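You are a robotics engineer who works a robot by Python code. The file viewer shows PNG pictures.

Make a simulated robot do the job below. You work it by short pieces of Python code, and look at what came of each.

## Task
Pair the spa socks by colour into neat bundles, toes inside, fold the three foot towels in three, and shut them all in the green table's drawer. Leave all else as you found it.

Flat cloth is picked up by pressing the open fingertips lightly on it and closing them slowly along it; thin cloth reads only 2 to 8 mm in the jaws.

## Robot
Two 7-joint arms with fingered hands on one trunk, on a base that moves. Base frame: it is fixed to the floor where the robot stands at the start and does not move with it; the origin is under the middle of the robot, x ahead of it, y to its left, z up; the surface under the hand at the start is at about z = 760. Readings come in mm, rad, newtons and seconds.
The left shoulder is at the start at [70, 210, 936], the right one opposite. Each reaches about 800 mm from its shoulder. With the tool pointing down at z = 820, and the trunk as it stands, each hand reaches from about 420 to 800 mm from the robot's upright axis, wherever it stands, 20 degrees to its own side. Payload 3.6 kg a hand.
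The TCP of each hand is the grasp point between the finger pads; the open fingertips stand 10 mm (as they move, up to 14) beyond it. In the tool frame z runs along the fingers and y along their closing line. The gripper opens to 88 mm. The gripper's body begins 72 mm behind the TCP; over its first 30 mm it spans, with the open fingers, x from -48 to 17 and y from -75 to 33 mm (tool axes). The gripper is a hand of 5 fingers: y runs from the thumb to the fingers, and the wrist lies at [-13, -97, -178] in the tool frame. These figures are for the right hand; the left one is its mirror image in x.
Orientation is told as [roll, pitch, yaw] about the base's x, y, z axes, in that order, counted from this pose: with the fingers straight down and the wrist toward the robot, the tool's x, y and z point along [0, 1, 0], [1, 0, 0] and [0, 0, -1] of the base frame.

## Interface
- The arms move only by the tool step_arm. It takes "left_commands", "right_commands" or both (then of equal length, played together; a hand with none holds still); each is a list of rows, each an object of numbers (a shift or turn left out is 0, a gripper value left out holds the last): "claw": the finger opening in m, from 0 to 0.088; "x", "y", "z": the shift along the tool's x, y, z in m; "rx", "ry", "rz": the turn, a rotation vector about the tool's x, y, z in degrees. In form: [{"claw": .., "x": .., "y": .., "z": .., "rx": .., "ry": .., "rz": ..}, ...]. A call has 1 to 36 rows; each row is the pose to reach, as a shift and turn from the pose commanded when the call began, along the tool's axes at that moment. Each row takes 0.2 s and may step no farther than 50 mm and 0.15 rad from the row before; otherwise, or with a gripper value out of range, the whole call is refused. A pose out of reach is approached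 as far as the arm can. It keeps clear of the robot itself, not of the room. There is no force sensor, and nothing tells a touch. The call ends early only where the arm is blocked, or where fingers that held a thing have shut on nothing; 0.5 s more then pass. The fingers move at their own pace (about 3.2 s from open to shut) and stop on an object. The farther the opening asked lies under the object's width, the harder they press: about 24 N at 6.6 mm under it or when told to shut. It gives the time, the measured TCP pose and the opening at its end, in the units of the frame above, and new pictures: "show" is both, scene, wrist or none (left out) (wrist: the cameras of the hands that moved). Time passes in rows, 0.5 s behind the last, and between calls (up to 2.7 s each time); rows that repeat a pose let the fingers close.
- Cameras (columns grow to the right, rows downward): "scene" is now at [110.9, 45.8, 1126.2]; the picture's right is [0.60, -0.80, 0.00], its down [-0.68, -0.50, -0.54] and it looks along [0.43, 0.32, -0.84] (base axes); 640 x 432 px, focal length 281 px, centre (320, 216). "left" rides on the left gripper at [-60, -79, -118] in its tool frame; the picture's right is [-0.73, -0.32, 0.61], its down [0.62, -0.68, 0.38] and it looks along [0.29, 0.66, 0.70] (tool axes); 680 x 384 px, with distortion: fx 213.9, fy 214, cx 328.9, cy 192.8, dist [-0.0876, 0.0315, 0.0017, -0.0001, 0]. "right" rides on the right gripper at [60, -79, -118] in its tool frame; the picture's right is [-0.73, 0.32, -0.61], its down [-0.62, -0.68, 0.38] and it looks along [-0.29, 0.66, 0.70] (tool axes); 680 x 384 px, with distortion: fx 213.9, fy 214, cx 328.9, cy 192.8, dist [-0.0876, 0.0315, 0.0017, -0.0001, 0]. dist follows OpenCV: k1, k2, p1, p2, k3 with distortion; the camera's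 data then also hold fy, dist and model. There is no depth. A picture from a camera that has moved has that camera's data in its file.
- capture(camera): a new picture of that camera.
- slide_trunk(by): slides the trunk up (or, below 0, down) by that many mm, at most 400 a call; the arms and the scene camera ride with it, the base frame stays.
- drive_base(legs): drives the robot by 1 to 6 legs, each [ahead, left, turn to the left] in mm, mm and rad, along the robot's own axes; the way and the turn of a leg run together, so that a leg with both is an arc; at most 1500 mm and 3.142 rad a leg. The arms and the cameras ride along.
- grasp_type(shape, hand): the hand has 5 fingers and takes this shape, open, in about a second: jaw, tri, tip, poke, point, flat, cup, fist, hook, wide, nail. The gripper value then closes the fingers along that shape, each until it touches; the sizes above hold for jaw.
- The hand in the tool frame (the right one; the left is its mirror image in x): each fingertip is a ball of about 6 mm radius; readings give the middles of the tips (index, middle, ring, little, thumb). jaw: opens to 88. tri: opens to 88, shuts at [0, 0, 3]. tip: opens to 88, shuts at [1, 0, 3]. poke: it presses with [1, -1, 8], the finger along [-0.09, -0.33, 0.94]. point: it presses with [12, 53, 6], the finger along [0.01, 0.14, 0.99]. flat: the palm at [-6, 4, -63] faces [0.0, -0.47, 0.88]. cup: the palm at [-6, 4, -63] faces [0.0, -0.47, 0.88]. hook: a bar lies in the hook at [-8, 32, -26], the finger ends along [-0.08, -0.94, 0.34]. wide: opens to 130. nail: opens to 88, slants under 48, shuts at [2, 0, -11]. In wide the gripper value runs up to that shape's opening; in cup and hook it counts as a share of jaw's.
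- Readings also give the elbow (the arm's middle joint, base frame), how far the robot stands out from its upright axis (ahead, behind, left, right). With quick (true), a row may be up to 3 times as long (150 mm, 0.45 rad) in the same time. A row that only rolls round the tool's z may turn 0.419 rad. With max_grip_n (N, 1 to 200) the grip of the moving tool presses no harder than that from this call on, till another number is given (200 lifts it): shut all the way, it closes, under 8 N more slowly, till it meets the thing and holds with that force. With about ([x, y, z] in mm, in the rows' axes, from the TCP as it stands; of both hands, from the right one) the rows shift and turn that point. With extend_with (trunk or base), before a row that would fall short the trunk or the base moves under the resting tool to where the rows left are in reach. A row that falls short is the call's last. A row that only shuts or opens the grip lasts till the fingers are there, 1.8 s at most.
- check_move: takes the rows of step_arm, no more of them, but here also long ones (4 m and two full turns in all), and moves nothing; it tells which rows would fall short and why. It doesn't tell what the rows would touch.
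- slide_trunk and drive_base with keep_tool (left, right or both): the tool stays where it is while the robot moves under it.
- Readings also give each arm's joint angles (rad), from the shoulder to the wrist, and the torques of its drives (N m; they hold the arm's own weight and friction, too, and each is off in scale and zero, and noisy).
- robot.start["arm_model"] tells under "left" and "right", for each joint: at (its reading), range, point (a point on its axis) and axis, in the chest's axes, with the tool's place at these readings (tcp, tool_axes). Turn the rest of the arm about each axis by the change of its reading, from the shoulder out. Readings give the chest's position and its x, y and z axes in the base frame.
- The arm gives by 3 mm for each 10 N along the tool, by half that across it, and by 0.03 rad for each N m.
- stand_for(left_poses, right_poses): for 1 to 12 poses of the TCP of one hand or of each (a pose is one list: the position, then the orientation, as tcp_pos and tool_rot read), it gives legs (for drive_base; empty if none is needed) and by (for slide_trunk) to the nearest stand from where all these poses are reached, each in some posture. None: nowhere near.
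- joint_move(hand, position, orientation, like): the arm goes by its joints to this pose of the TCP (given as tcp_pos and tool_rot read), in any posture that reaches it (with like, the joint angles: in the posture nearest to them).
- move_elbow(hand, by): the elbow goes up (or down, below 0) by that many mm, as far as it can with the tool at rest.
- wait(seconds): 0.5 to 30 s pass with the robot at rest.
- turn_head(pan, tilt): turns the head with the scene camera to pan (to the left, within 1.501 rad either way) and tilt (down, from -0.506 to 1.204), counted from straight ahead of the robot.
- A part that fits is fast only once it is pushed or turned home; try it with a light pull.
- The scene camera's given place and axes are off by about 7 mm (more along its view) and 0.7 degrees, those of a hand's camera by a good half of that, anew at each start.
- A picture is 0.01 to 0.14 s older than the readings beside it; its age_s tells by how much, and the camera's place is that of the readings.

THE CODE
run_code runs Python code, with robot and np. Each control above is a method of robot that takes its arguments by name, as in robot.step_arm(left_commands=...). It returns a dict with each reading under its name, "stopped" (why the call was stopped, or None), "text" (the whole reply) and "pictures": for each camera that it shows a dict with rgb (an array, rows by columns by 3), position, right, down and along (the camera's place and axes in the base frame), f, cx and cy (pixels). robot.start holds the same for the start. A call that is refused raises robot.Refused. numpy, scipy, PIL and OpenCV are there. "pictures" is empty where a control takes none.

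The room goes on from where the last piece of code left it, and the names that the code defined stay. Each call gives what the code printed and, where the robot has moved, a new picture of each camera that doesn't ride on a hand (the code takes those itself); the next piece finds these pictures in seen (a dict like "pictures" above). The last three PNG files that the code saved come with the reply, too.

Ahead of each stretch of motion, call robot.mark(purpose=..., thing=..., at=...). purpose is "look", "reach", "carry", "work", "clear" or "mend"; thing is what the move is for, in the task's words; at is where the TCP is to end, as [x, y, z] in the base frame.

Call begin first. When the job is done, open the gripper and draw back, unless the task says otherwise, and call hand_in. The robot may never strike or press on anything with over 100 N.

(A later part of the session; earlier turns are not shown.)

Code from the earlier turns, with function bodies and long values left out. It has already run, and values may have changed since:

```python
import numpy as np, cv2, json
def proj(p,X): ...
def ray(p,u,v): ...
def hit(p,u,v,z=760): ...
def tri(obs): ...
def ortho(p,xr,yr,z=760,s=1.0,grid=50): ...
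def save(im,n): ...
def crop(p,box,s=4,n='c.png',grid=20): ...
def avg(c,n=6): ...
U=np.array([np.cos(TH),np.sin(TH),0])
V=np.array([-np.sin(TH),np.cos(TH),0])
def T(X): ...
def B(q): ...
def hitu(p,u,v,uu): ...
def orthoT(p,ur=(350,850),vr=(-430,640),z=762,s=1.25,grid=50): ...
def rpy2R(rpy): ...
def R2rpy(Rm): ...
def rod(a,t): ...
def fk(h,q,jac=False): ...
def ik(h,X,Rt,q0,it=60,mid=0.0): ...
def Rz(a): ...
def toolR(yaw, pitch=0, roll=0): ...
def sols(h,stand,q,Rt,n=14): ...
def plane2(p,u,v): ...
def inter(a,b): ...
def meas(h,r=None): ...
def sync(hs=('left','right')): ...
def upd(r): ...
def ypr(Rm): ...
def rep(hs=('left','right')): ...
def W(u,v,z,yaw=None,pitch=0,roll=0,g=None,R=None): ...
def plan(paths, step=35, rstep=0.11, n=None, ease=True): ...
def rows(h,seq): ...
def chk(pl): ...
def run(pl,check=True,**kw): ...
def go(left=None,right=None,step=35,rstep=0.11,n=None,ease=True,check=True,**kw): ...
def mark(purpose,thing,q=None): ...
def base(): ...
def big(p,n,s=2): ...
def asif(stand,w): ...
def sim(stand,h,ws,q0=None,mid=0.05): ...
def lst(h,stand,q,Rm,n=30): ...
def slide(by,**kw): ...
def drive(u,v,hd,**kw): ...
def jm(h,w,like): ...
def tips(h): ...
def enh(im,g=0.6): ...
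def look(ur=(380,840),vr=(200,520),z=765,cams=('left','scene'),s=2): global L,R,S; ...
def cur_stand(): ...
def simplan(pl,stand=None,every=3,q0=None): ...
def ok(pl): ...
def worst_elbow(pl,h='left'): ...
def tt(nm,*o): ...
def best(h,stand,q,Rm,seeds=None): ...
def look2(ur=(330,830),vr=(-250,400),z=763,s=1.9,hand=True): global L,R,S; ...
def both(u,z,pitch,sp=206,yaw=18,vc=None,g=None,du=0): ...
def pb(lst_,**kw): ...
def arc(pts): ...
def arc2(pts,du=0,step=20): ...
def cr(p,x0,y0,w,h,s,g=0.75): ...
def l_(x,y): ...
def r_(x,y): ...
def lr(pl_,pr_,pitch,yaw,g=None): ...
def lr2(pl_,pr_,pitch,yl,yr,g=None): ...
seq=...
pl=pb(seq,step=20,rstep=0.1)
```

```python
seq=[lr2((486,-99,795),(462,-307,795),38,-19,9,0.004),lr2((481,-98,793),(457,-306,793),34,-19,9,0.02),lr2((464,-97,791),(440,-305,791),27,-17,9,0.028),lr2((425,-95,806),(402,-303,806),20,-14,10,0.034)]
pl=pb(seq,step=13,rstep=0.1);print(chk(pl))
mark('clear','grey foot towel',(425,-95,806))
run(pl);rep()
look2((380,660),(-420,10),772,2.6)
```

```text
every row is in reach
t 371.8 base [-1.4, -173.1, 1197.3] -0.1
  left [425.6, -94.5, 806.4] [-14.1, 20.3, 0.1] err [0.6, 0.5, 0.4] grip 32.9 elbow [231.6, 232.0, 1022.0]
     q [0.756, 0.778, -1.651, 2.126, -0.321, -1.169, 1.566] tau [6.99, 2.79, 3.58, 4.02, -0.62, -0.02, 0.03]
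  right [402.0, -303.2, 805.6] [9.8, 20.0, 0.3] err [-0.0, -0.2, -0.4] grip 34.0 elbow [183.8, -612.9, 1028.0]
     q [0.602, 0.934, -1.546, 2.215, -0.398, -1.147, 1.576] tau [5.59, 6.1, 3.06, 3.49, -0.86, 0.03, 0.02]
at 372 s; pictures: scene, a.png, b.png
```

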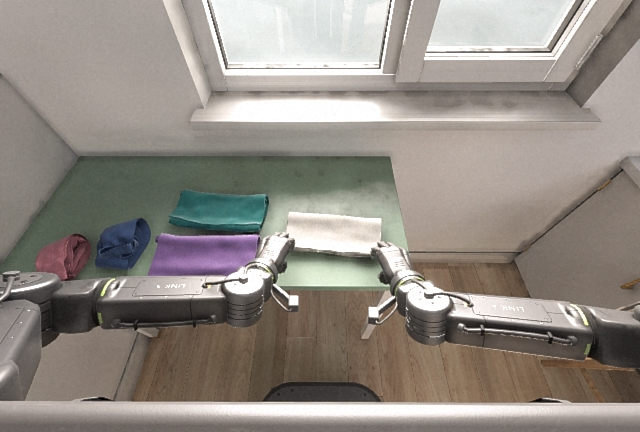

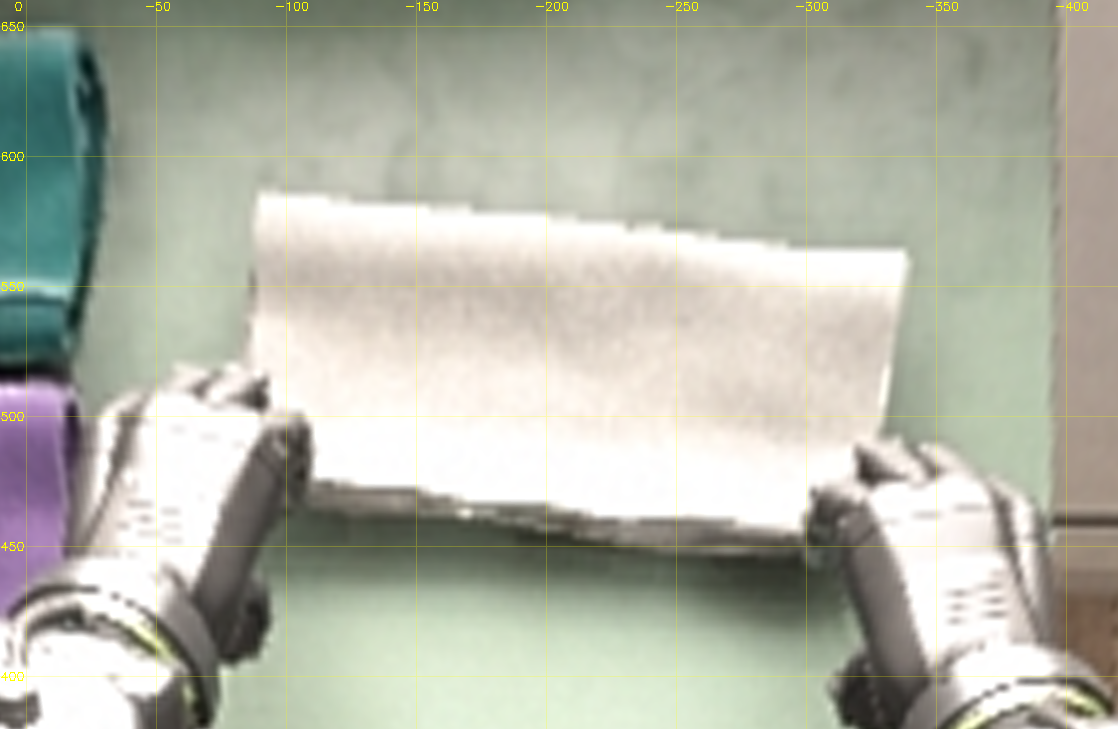

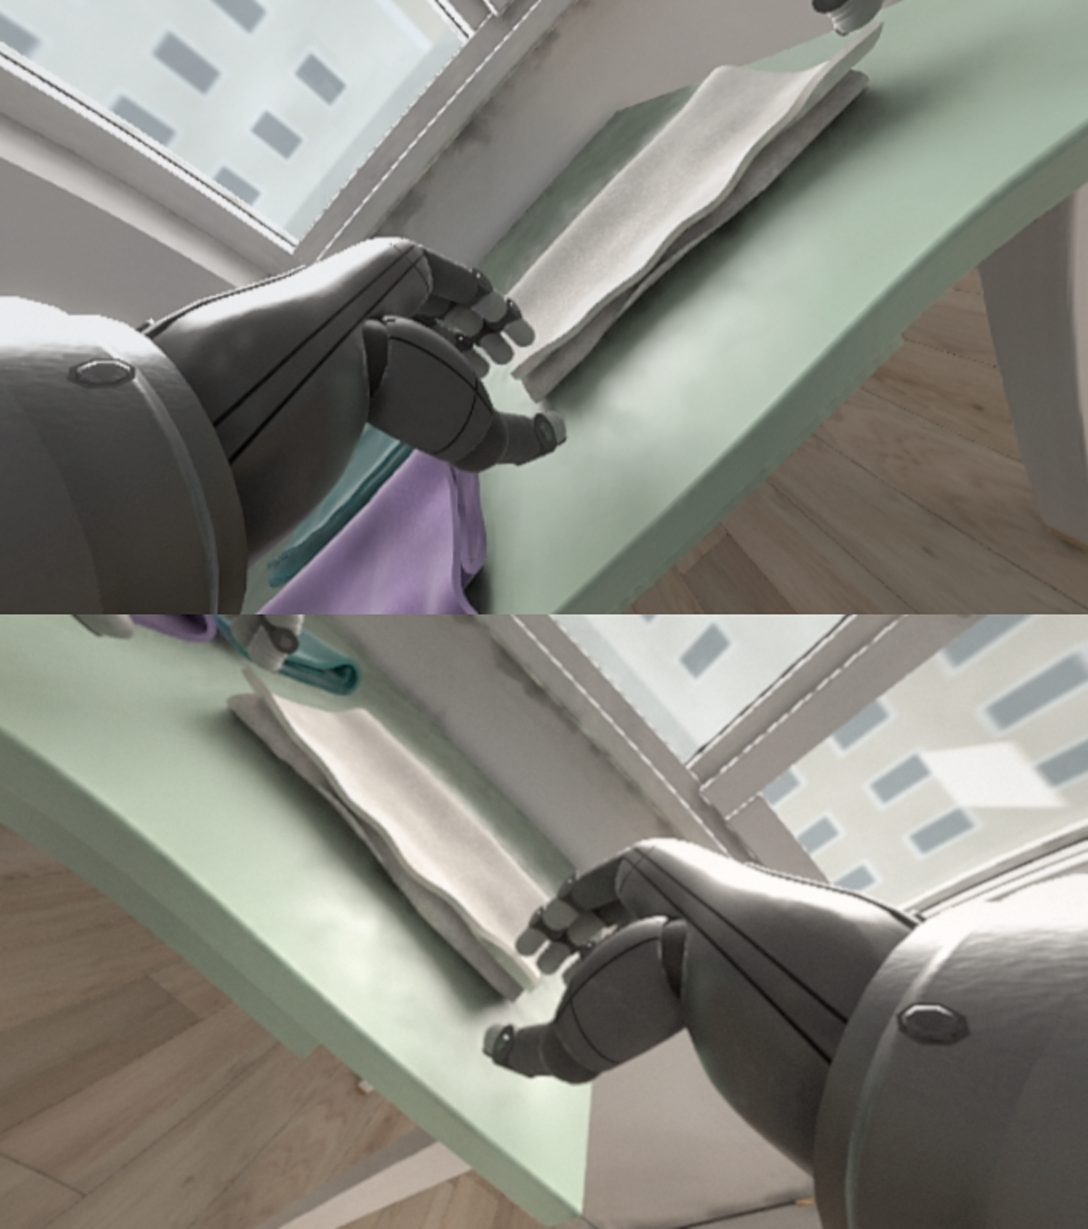

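```python
for st in [(-170,-160,0,110),(-170,-160,0,60)]:
  for p in (80,):
    print(st,p)
    sim(st,'left',[W(255,-80,806,-14,20),W(280,30,760,-5,50),W(320,110,692,0,p),W(385,110,689,0,p),W(300,110,689,0,p),W(200,110,689,0,p),W(100,110,689,0,p),W(50,110,689,0,p)])
```

```text
(-170, -160, 0, 110) 80
    left [255.0, -80.0, 806.0] err 0.1 elbow [127.0, 253.0, 1009.0] wrist [111.0, -31.0, 940.0] [1.45, 0.81, -1.92, 2.48, 0.15, -1.38, 1.69]
    left [280.0, 30.0, 760.0] err 0.0 elbow [16.0, 311.0, 935.0] wrist [83.0, 60.0, 800.0] [0.85, 1.11, -1.81, 2.26, -0.93, -1.3, 1.98]
    left [320.0, 110.0, 692.0] err 0.0 elbow [-42.0, 255.0, 825.0] wrist [128.0, 123.0, 628.0] [0.2, 0.82, -1.11, 1.47, -1.78, -1.33, 2.56]
    left [385.0, 110.0, 689.0] err 0.0 elbow [-10.0, 223.0, 809.0] wrist [193.0, 123.0, 624.0] [0.31, 0.68, -1.03, 1.25, -1.85, -1.2, 2.67]
    left [300.0, 110.0, 689.0] err 0.0 elbow [-72.0, 251.0, 816.0] wrist [108.0, 123.0, 624.0] [0.05, 0.79, -0.94, 1.5, -1.89, -1.29, 2.57]
    left [200.0, 110.0, 689.0] err 0.0 elbow [-147.0, 263.0, 829.0] wrist [8.0, 123.0, 624.0] [-0.3, 0.83, -0.78, 1.68, -2.05, -1.37, 2.55]
    left [100.0, 110.0, 689.0] err 0.0 elbow [-244.0, 236.0, 848.0] wrist [-92.0, 123.0, 624.0] [-0.73, 0.7, -0.46, 1.75, -2.35, -1.38, 2.67]
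    left [50.0, 110.0, 689.0] err 0.0 elbow [-296.0, 199.0, 861.0] wrist [-142.0, 123.0, 624.0] [-0.92, 0.53, -0.27, 1.74, -2.57, -1.38, 2.82]
(-170, -160, 0, 60) 80
    left [255.0, -80.0, 806.0] err 18.6 elbow [131.0, 251.0, 992.0] wrist [126.0, -37.0, 942.0] [1.58, 0.81, -1.82, 2.48, 0.4, -1.38, 1.62]
    left [280.0, 30.0, 760.0] err 0.0 elbow [7.0, 322.0, 905.0] wrist [83.0, 60.0, 800.0] [0.9, 1.18, -1.73, 2.41, -0.81, -1.28, 1.87]
    left [320.0, 110.0, 692.0] err 0.0 elbow [-42.0, 282.0, 804.0] wrist [128.0, 123.0, 628.0] [0.24, 0.94, -1.14, 1.69, -1.68, -1.31, 2.44]
    left [385.0, 110.0, 689.0] err 0.0 elbow [-17.0, 253.0, 781.0] wrist [193.0, 123.0, 624.0] [0.3, 0.8, -1.01, 1.48, -1.74, -1.14, 2.53]
    left [300.0, 110.0, 689.0] err 0.0 elbow [-77.0, 277.0, 791.0] wrist [108.0, 123.0, 624.0] [0.03, 0.91, -0.91, 1.73, -1.8, -1.24, 2.45]
    left [200.0, 110.0, 689.0] err 0.0 elbow [-145.0, 290.0, 810.0] wrist [8.0, 123.0, 624.0] [-0.34, 0.96, -0.76, 1.9, -1.95, -1.35, 2.43]
    left [100.0, 110.0, 689.0] err 0.0 elbow [-238.0, 270.0, 831.0] wrist [-92.0, 123.0, 624.0] [-0.81, 0.84, -0.46, 1.97, -2.24, -1.38, 2.53]
    left [50.0, 110.0, 689.0] err 0.0 elbow [-292.0, 240.0, 847.0] wrist [-142.0, 123.0, 624.0] [-1.02, 0.7, -0.3, 1.96, -2.44, -1.38, 2.66]
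at 372 s; pictures: none, as the robot has not moved
```

```python
mark('reach','drawer handle',(256,-72,806))
r=drive(-170,-150,0);print(r['stopped']);rep()
pl=plan({'left':[W(290,20,790,-8,40,g=0.04)]},step=30)
print(chk(pl))
S=avg('scene',3);big(S,'a.png')
```

```text
None
t 373.4 base [-165.3, -151.7, 1197.3] -0.0
  left [262.4, -71.6, 804.6] [-14.0, 20.0, 0.0] err [0.0, 0.0, 0.0] grip 33.3 elbow [65.5, 254.5, 1022.0]
     q [0.757, 0.778, -1.649, 2.121, -0.316, -1.166, 1.564] tau [7.33, 2.87, 3.6, 4.37, -0.64, -0.05, 0.02]
  right [239.0, -280.4, 804.1] [9.9, 19.8, 0.3] err [0.0, 0.0, 0.0] grip 34.0 elbow [19.9, -590.1, 1028.0]
     q [0.604, 0.932, -1.546, 2.211, -0.394, -1.145, 1.576] tau [5.83, 7.14, 2.81, 4.04, -1.01, -0.07, 0.03]
every row is in reach
at 373 s; pictures: scene, a.png
```

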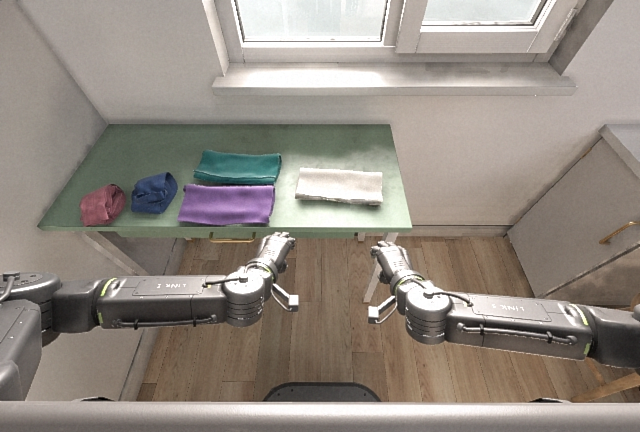

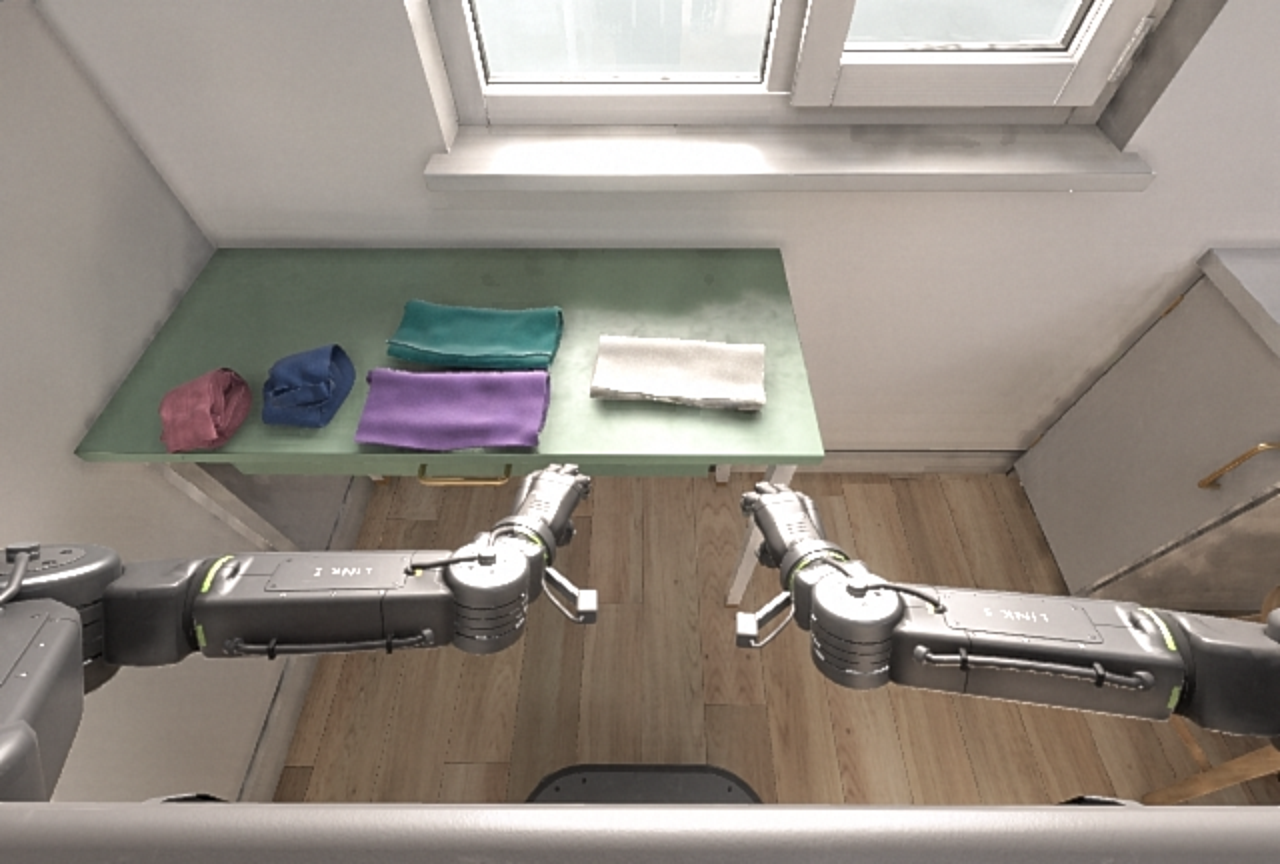

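```python
pl=plan({'left':[W(280,20,830,-8,48,g=0.04),W(300,120,859,0,80,g=0.04)],'right':[W(320,-295,825,8,20,g=0.044),W(400,-305,825,4,20,g=0.05)]},step=35,rstep=0.12)
print(chk(pl),len(pl['left']));simplan(pl,every=4)
```

```text
every row is in reach 11
    left [264.0, -64.0, 807.0] [-14.0, 22.0, 0.0] e0 elb [60.0, 258.0, 1024.0] wr [114.0, -15.0, 934.0] [0.74, 0.8, -1.65, 2.11, -0.38, -1.14, 1.6]
    left [279.0, 16.0, 829.0] [-8.0, 47.0, 0.0] e0 elb [9.0, 294.0, 1032.0] wr [87.0, 57.0, 880.0] [0.57, 0.97, -1.63, 2.02, -1.06, -1.17, 2.03]
    left [296.0, 98.0, 852.0] [-3.0, 73.0, 1.0] e0 elb [-26.0, 292.0, 1012.0] wr [98.0, 117.0, 812.0] [0.33, 0.96, -1.39, 1.71, -1.58, -1.38, 2.4]
    left [300.0, 120.0, 859.0] [0.0, 80.0, -0.0] e0 elb [-48.0, 282.0, 992.0] wr [108.0, 133.0, 794.0] [0.17, 0.9, -1.15, 1.6, -1.75, -1.38, 2.5]
    right [246.0, -282.0, 807.0] [10.0, 20.0, 0.0] e0 elb [26.0, -590.0, 1028.0] wr [99.0, -321.0, 941.0] [0.62, 0.92, -1.54, 2.19, -0.36, -1.14, 1.57]
    right [317.0, -294.0, 825.0] [8.0, 20.0, 0.0] e0 elb [53.0, -584.0, 1043.0] wr [168.0, -328.0, 959.0] [0.76, 0.89, -1.47, 2.06, -0.17, -1.04, 1.5]
    right [383.0, -303.0, 825.0] [5.0, 20.0, 0.0] e0 elb [81.0, -564.0, 1044.0] wr [233.0, -329.0, 959.0] [0.84, 0.8, -1.44, 1.84, -0.06, -0.96, 1.46]
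    right [400.0, -305.0, 825.0] [4.0, 20.0, 0.0] e0 elb [88.0, -557.0, 1044.0] wr [249.0, -328.0, 959.0] [0.86, 0.77, -1.43, 1.78, -0.04, -0.94, 1.45]
at 373 s; pictures: scene
```

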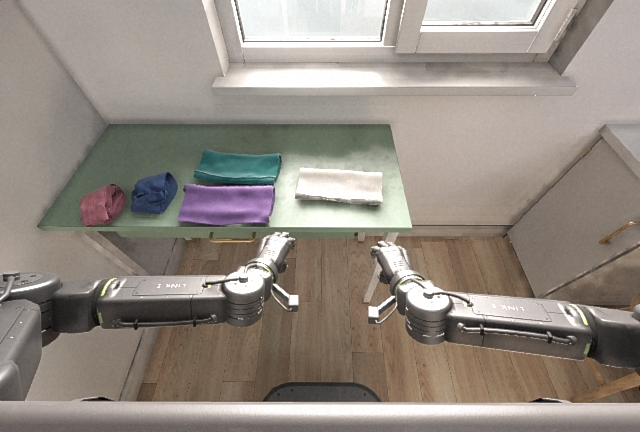

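```python
mark('reach','drawer handle',(300,120,689))
run(pl)
r=slide(-170,keep_tool='right');print(r['stopped']);rep()
L=avg('left',4);S=avg('scene',3);save(cv2.resize(enh(L['rgb'],0.75),None,fx=1.8,fy=1.8,interpolation=cv2.INTER_CUBIC),'a.png');big(S,'b.png')
```

```text
None
t 379.9 base [-165.4, -151.6, 1027.5] -0.0
  left [297.4, 119.9, 690.2] [0.5, 80.0, -0.3] err [0.0, 0.0, 0.0] grip 39.6 elbow [-45.4, 286.7, 825.0]
     q [0.195, 0.913, -1.192, 1.621, -1.73, -1.41, 2.477] tau [4.47, 6.7, 3.12, 2.75, -0.43, -0.59, 0.08]
  right [397.7, -304.1, 827.8] [4.3, 20.2, -0.2] err [0.0, 0.0, 0.0] grip 48.5 elbow [101.0, -583.0, 951.0]
     q [1.171, 0.895, -1.321, 2.093, 0.401, -1.204, 1.234] tau [9.4, 3.6, 5.31, 1.21, -0.93, 0.27, 0.02]
at 380 s; pictures: scene, a.png, b.png
```

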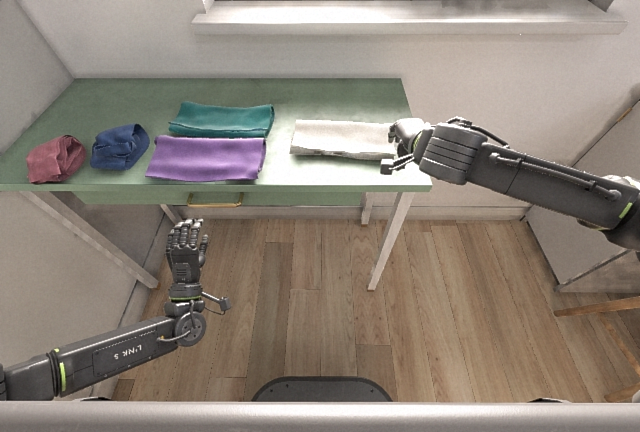

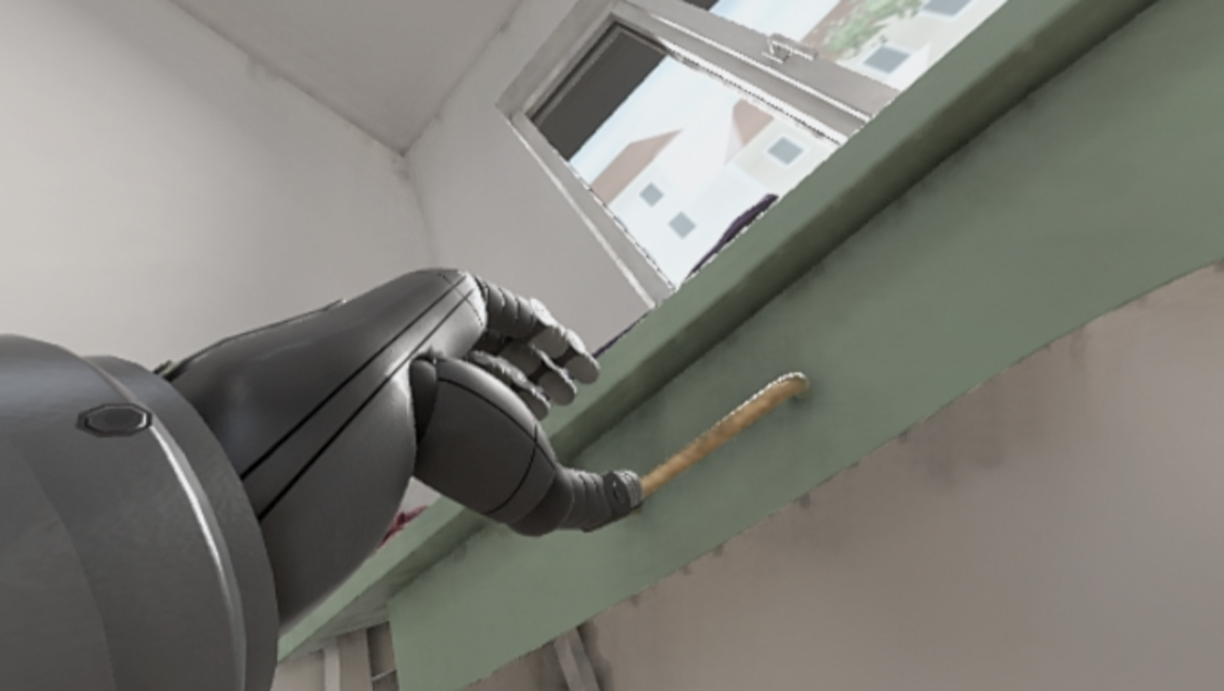

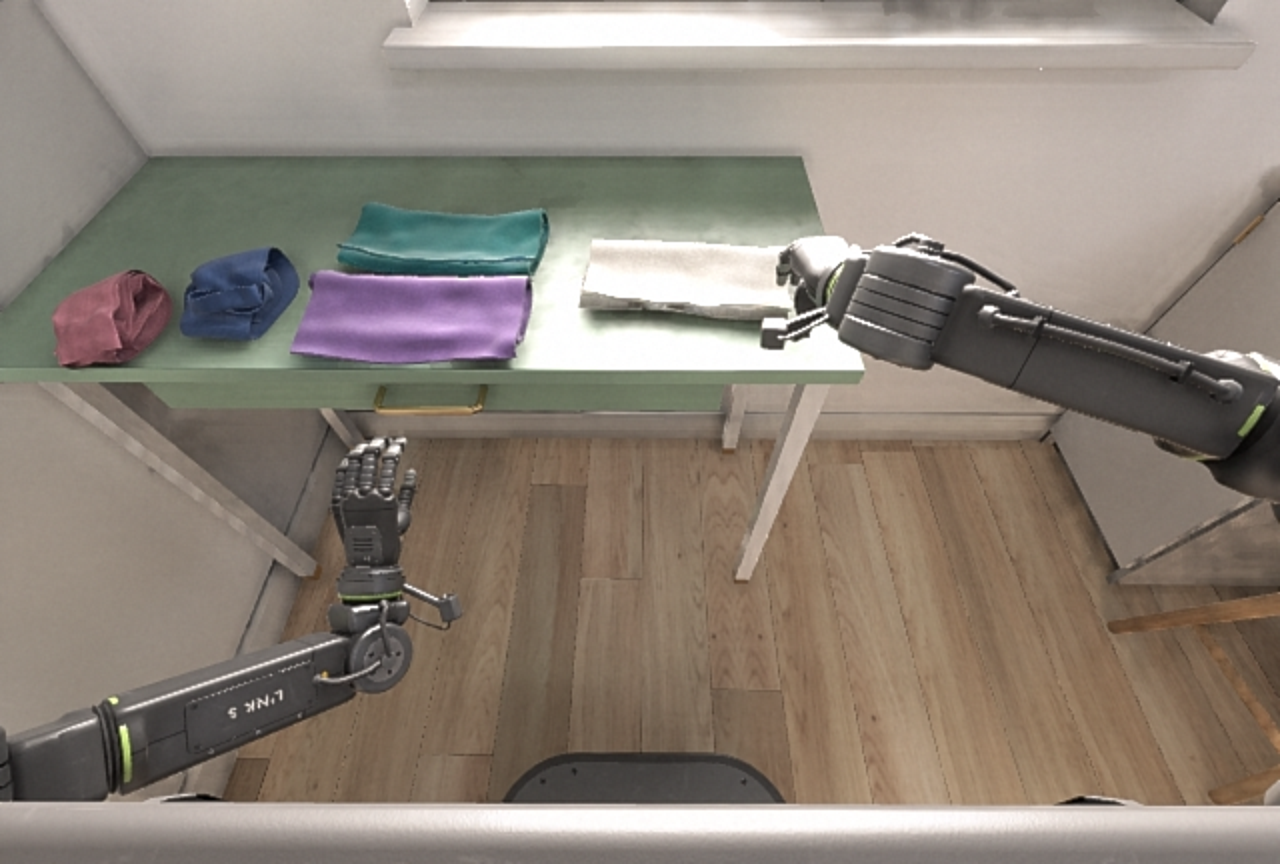

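```python
def ray(p,px,py):
    a=T(hit(p,px,py,p['position'][2]+(50 if T(hit(p,px,py,p['position'][2]+50))[0]>T(np.array(p['position']))[0] else -50)));o=T(np.array(p['position']));return o,a-o
def x2(o1,o2):  # intersect in u,z (lines along v)
    (a,da),(b,db)=ray(*o1),ray(*o2)
    t=np.linalg.solve(np.array([[da[0],-db[0]],[da[2],-db[2]]]),np.array([b[0]-a[0],b[2]-a[2]]));return (a+t[0]*da).round(1),(b+t[1]*db).round(1)
print('cam',T(np.array(L['position'])),T(np.array(S['position'])))
print('bar',x2((L,700/1.8,449/1.8),(S,425/2-.25,410/2-.25)))
print('bar',x2((L,660/1.8,477/1.8),(S,400/2-.25,409.5/2-.25)))
print('panel low',x2((L,800/1.8,497/1.8),(S,600/2-.25,411/2-.25)))
print('top low edge',x2((L,800/1.8,230/1.8),(S,560/2-.25,382/2-.25)))
print('top up edge',x2((L,850/1.8,139/1.8),(S,600/2-.25,370/2-.25)))
def atu(o,u):
    a,d=ray(*o);return (a+d*(u-a[0])/d[0]).round(1)
for u in (395,400,405,410): print(u,'panel top',atu((L,800/1.8,277/1.8),u),'foot',atu((L,803/1.8,388/1.8),u),atu((S,484/2,388/2),u),'corner',atu((L,389/1.8,598/1.8),u))
save(np.vstack([cr(L,330,160,150,140,6),]),'a.png');save(cr(S,170,175,90,45,10),'b.png')
```

```text
cam [166.5  58.  632.2] [ -37.2 -150.1 1221.7]
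Traceback (most recent call last):
  File "code148", line 2, in ray
    a=T(hit(p,px,py,p['position'][2]+(50 if T(hit(p,px,py,p['position'][2]+50))[0]>T(np.array(p['position']))[0] else -50)));o=T(np.array(p['position']));return o,a-o
                                              ~~~^^^^^^^^^^^^^^^^^^^^^^^^^^^^^
  File "code2", line 22, in hit
    d=ray(p,u,v); return p['position']+d*(z-p['position'][2])/d[2]
  File "code148", line 2, in ray
    a=T(hit(p,px,py,p['position'][2]+(50 if T(hit(p,px,py,p['position'][2]+50))[0]>T(np.array(p['position']))[0] else -50)));o=T(np.array(p['position']));return o,a-o
                                              ~~~^^^^^^^^^^^^^^^^^^^^^^^^^^^^^
  File "code2", line 22, in hit
    d=ray(p,u,v); return p['position']+d*(z-p['position'][2])/d[2]
RecursionError: maximum recursion depth exceeded
at 380 s; pictures: none, as the robot has not moved
```

```python
import linecache,re
fn=hit.__code__.co_filename
src=''.join(linecache.getlines(fn))
m=re.search(r'^def ray\(.*?(?=^\S)',src,re.S|re.M);print(m.group(0))
exec(m.group(0),globals())
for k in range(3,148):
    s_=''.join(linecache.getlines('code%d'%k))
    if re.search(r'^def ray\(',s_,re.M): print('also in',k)
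def rayT(p,px,py):
    d=ray(p,px,py);return T(np.array(p['position'])),np.array([d@U,d@V,d[2]])
def x2(o1,o2):
    (a,da),(b,db)=rayT(*o1),rayT(*o2)
    t=np.linalg.solve(np.array([[da[0],-db[0]],[da[2],-db[2]]]),np.array([b[0]-a[0],b[2]-a[2]]));return (a+t[0]*da).round(1),(b+t[1]*db).round(1)
print('bar',x2((L,700/1.8,449/1.8),(S,425/2-.25,410/2-.25)))
print('bar',x2((L,660/1.8,477/1.8),(S,400/2-.25,409.5/2-.25)))
print('panel low',x2((L,800/1.8,497/1.8),(S,600/2-.25,411/2-.25)))
print('top low edge',x2((L,800/1.8,230/1.8),(S,560/2-.25,382/2-.25)))
print('top up edge',x2((L,850/1.8,139/1.8),(S,600/2-.25,370/2-.25)))
def atu(o,u):
    a,d=rayT(*o);return (a+d*(u-a[0])/d[0]).round(1)
for u in (395,400,405,410): print(u,'panel top',atu((L,800/1.8,277/1.8),u),'foot',atu((L,803/1.8,388/1.8),u),atu((S,484/2,388/2),u),'corner',atu((L,389/1.8,598/1.8),u))
save(np.vstack([cr(L,330,160,150,140,6),]),'a.png');save(cr(S,170,175,90,45,10),'b.png')
```

```text
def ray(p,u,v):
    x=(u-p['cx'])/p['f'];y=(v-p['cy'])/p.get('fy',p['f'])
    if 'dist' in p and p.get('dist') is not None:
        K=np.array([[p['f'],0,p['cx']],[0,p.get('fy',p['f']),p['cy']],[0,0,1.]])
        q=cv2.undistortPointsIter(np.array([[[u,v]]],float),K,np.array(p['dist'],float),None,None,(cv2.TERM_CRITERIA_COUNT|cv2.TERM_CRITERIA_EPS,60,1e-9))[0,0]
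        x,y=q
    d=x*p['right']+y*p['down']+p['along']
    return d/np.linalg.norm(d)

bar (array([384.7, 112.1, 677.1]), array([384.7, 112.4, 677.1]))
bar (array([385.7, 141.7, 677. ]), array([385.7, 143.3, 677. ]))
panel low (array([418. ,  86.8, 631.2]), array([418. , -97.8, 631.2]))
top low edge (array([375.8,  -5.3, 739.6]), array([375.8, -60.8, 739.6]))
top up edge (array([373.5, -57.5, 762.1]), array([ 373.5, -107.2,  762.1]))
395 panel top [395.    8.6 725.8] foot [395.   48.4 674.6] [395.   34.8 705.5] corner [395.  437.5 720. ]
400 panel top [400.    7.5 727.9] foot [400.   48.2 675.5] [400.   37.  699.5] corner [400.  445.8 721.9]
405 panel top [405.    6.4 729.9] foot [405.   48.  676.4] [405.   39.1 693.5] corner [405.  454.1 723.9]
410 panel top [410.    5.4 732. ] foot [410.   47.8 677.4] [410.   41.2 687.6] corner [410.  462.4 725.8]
at 380 s; pictures: a.png, b.png
```

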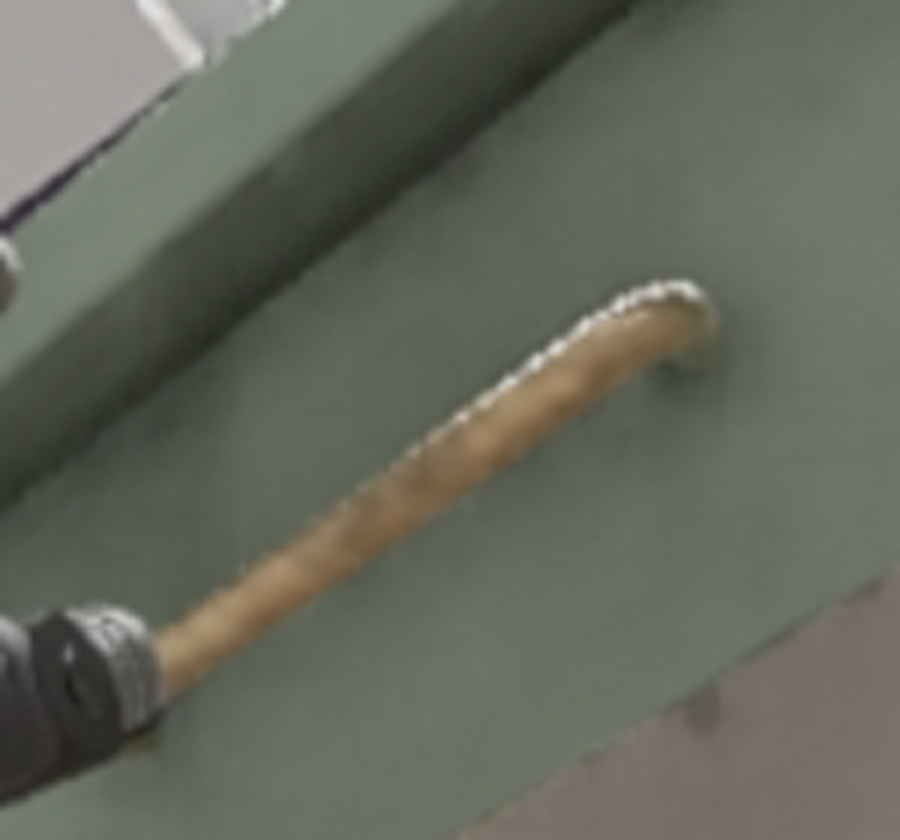

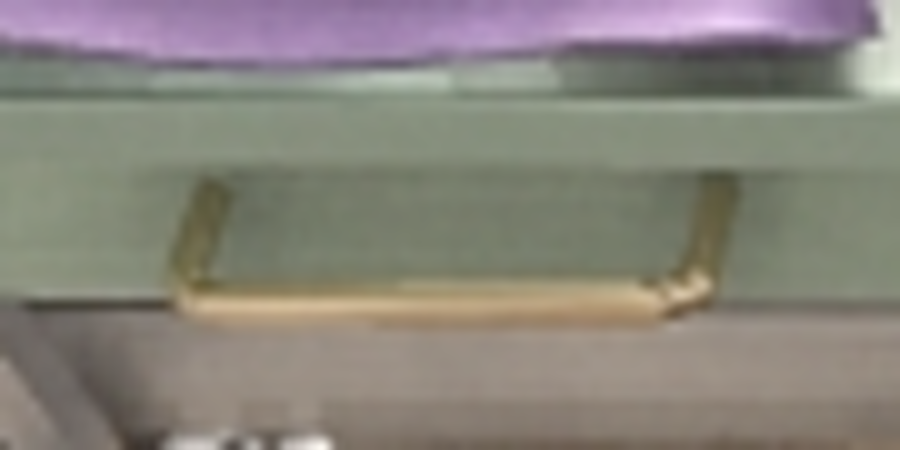

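```python
L0=L
mark('reach','drawer handle',(390,104,678))
go(left=[W(358,104,679,0,80,g=0.04)],step=25);rep(['left'])
L=avg('left',4);S=avg('scene',3);save(cv2.resize(enh(L['rgb'],0.75),None,fx=1.8,fy=1.8,interpolation=cv2.INTER_CUBIC),'a.png');save(cr(S,150,165,130,90,8),'b.png')
```

```text
t 381.4 base [-165.4, -151.6, 1027.1] -0.0
  left [357.5, 103.2, 678.9] [-0.2, 80.1, -0.2] err [-0.5, -0.8, -0.1] grip 39.6 elbow [-31.2, 245.9, 790.0]
     q [0.206, 0.728, -0.99, 1.421, -1.848, -1.215, 2.562] tau [6.26, 5.3, 2.98, 3.07, -0.24, -0.48, 0.01]
at 381 s; pictures: scene, a.png, b.png
```

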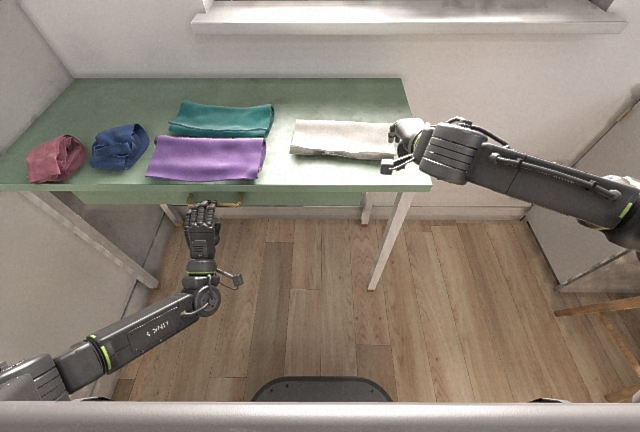

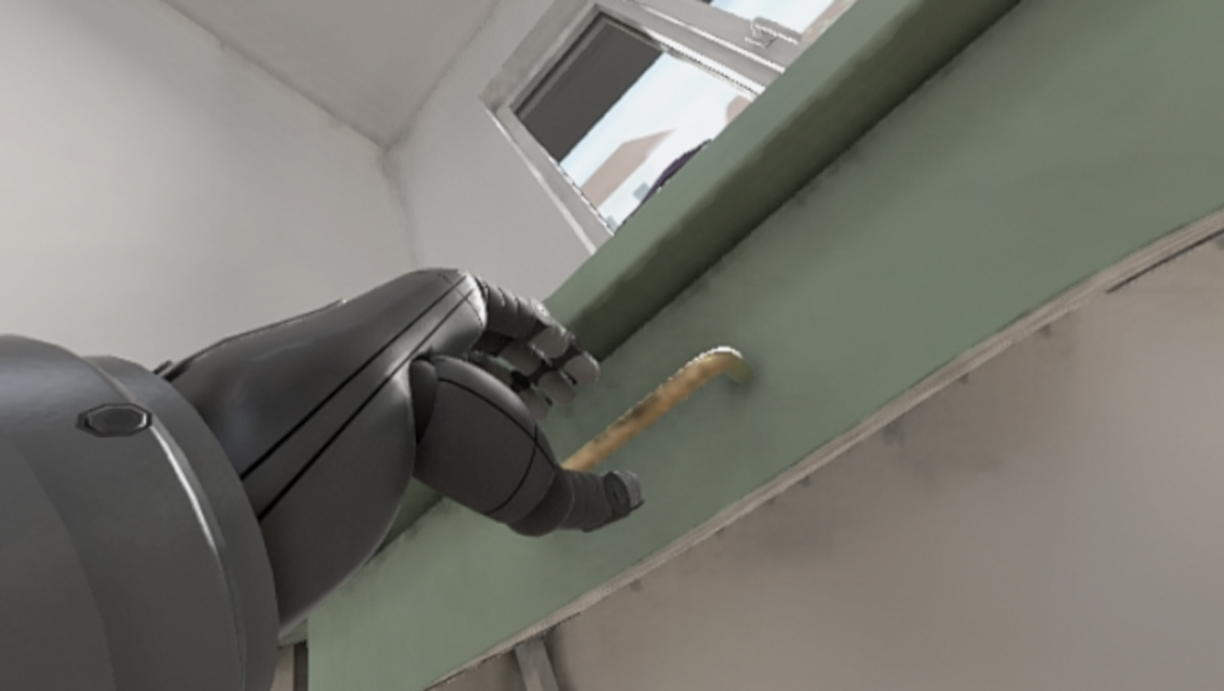

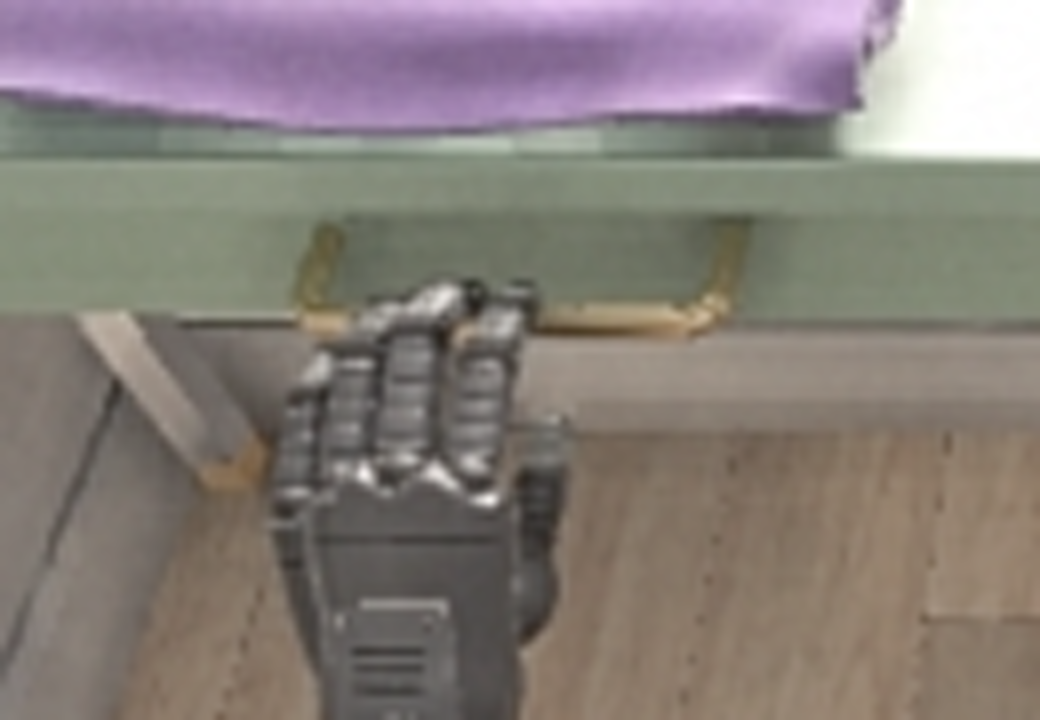

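```python
print('bar',x2((L0,700/1.8,449/1.8),(L,640/1.8,417/1.8)),x2((L,640/1.8,417/1.8),(S,425/2-.25,410/2-.25)))
tt('foot',(L0,803/1.8,389/1.8),(L,742/1.8,374/1.8))
print('top low edge',x2((L0,800/1.8,230/1.8),(L,740/1.8,163/1.8)))
print('panel top',x2((L0,800/1.8,277/1.8),(L,800/1.8,190/1.8)))
```

```text
bar (array([368.1, 108. , 673.7]), array([368.1,  90.3, 673.7])) (array([382.8,  95.2, 679.2]), array([382.8, 111.1, 679.2]))
foot [407.8  49.1 675.9] [1. 1.]
top low edge (array([362.6,  -1.3, 732.8]), array([362.6,  -5.6, 732.8]))
panel top (array([405. ,   6.4, 729.9]), array([405. , -27.5, 729.9]))
at 381 s; pictures: none, as the robot has not moved
```

```python
go(left=[W(386,104,677.5,0,80,g=0.036)],step=14)
mark('work','drawer handle',(386,104,677.5))
go(left=[W(386,104,677.5,0,80,g=0.0)],n=8,ease=False);rep(['left']);print(tips('left'))
L=avg('left',3);S=avg('scene',3);save(cv2.resize(enh(L['rgb'],0.75),None,fx=1.8,fy=1.8,interpolation=cv2.INTER_CUBIC),'a.png');save(cr(S,150,165,130,90,8),'b.png')
```

```text
t 386.5 base [-165.4, -151.6, 1027.0] -0.0
  left [387.2, 103.3, 675.3] [-1.3, 80.1, 1.0] err [1.2, -0.7, -2.2] grip 5.5 elbow [-11.6, 233.0, 786.0]
     q [0.278, 0.674, -0.995, 1.312, -1.857, -1.182, 2.604] tau [9.04, 5.69, 4.66, 5.47, -0.9, -1.83, 0.29]
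[[388.8  97.8 678.2]
 [387.3 112.2 679.7]
 [389.1 126.9 680.6]
 [379.4 138.9 686.2]
 [386.4 102.5 671.2]]
at 387 s; pictures: scene, a.png, b.png
```

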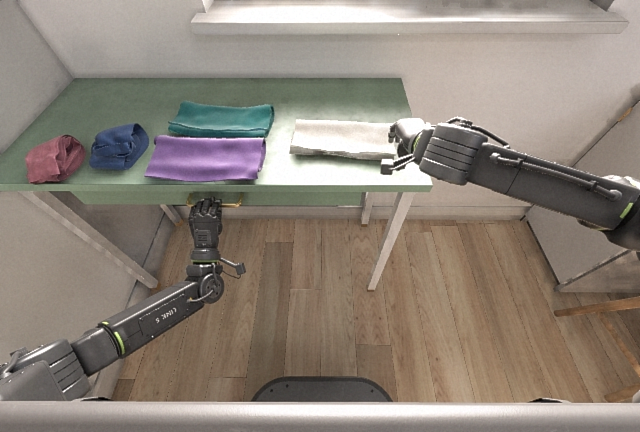

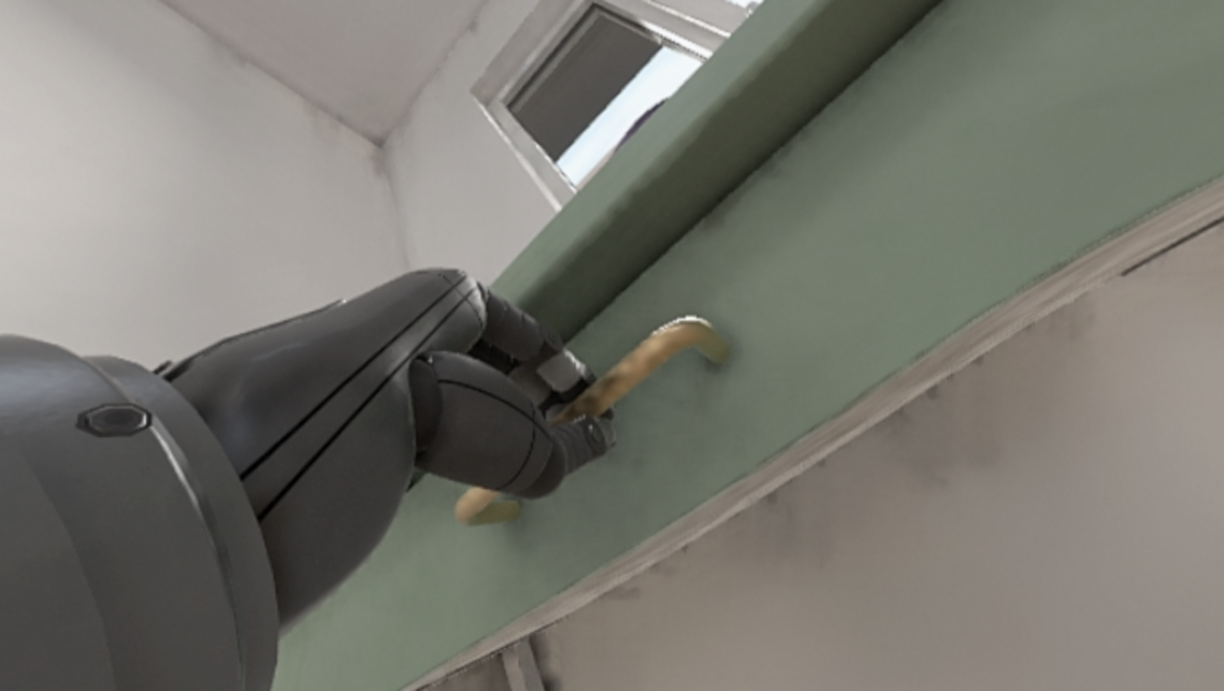

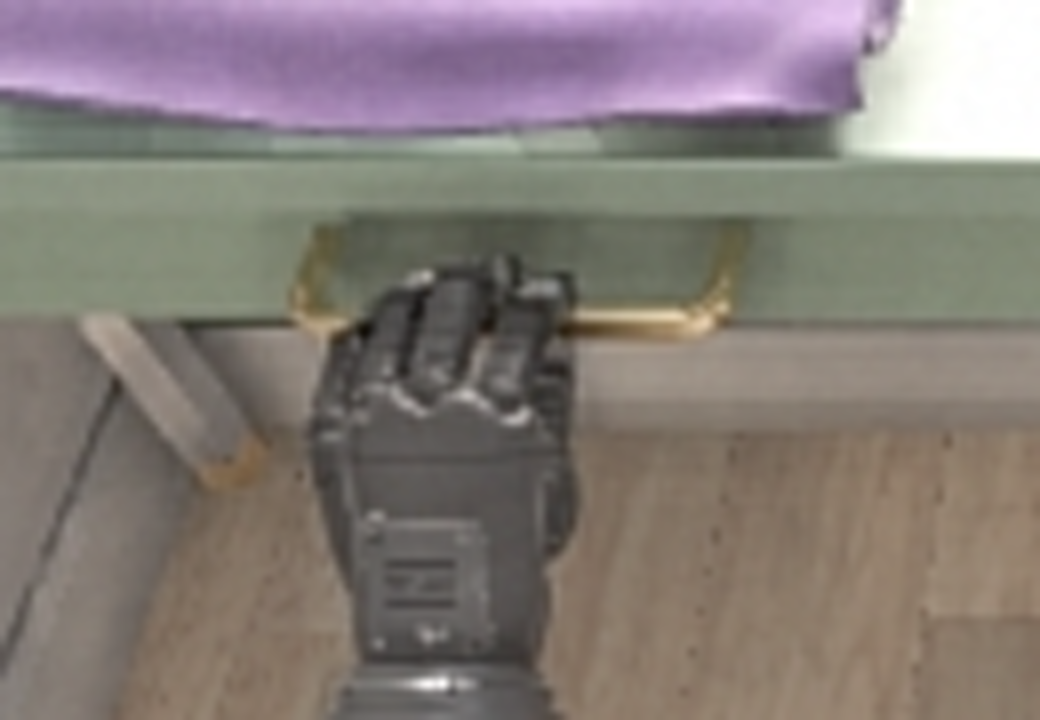

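```python
mark('work','drawer',(200,104,675))
go(left=[W(366,104,675,0,80)],step=7);rep(['left'])
S=avg('scene',2);save(cr(S,60,150,330,110,4),'b.png')
```

```text
t 388.1 base [-165.4, -151.6, 1027.1] -0.0
  left [367.0, 103.1, 674.0] [-1.8, 80.1, 1.5] err [1.0, -0.9, -1.0] grip 1.5 elbow [-23.9, 239.9, 788.0]
     q [0.23, 0.703, -0.997, 1.368, -1.859, -1.21, 2.583] tau [6.71, 6.01, 3.61, 4.21, -0.43, -1.33, 0.25]
at 388 s; pictures: scene, b.png
```

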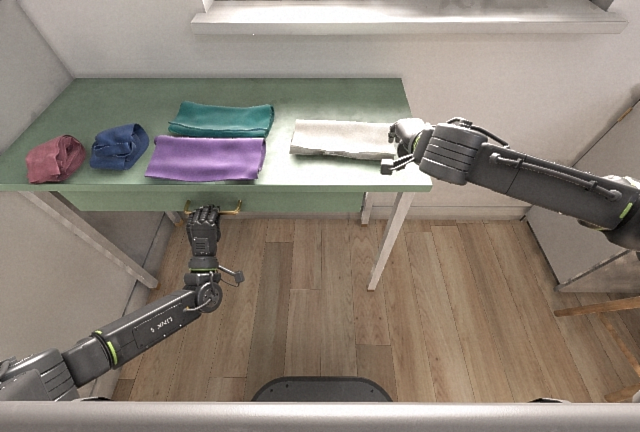

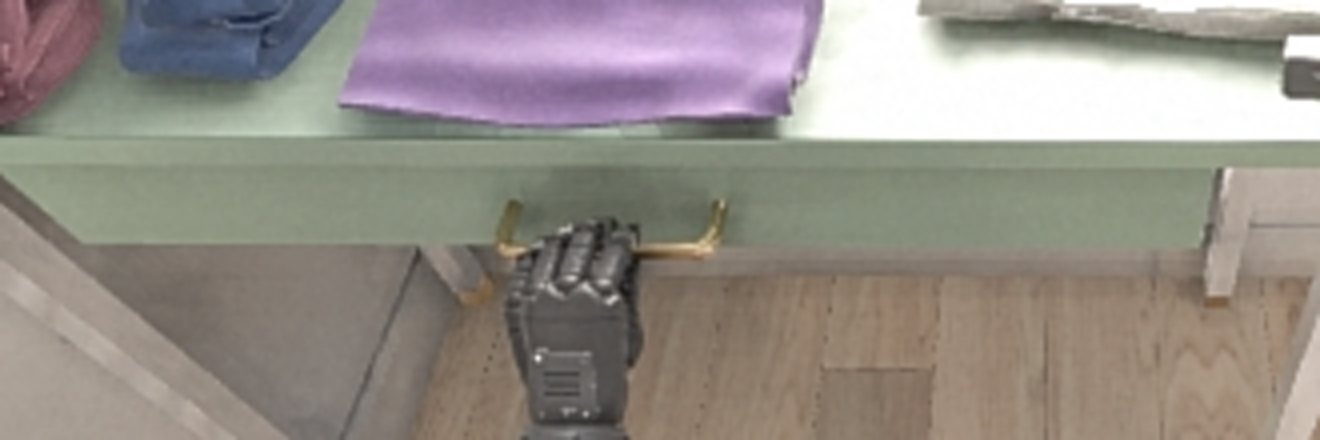

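```python
pl=plan({'left':[W(206,103.5,674,0,80)]},step=22);print(chk(pl))
run(pl);rep(['left'])
S=avg('scene',3);big(S,'a.png')
```

```text
every row is in reach
t 390.7 base [-165.4, -151.6, 1028.0] -0.0
  left [207.2, 104.5, 673.6] [-2.0, 80.1, 1.7] err [1.2, 1.0, -0.4] grip 1.1 elbow [-167.4, 251.5, 797.0]
     q [-0.394, 0.726, -0.611, 1.707, -2.175, -1.248, 2.567] tau [-0.04, 4.91, 0.95, 5.52, -0.81, -0.66, 0.23]
at 391 s; pictures: scene, a.png
```

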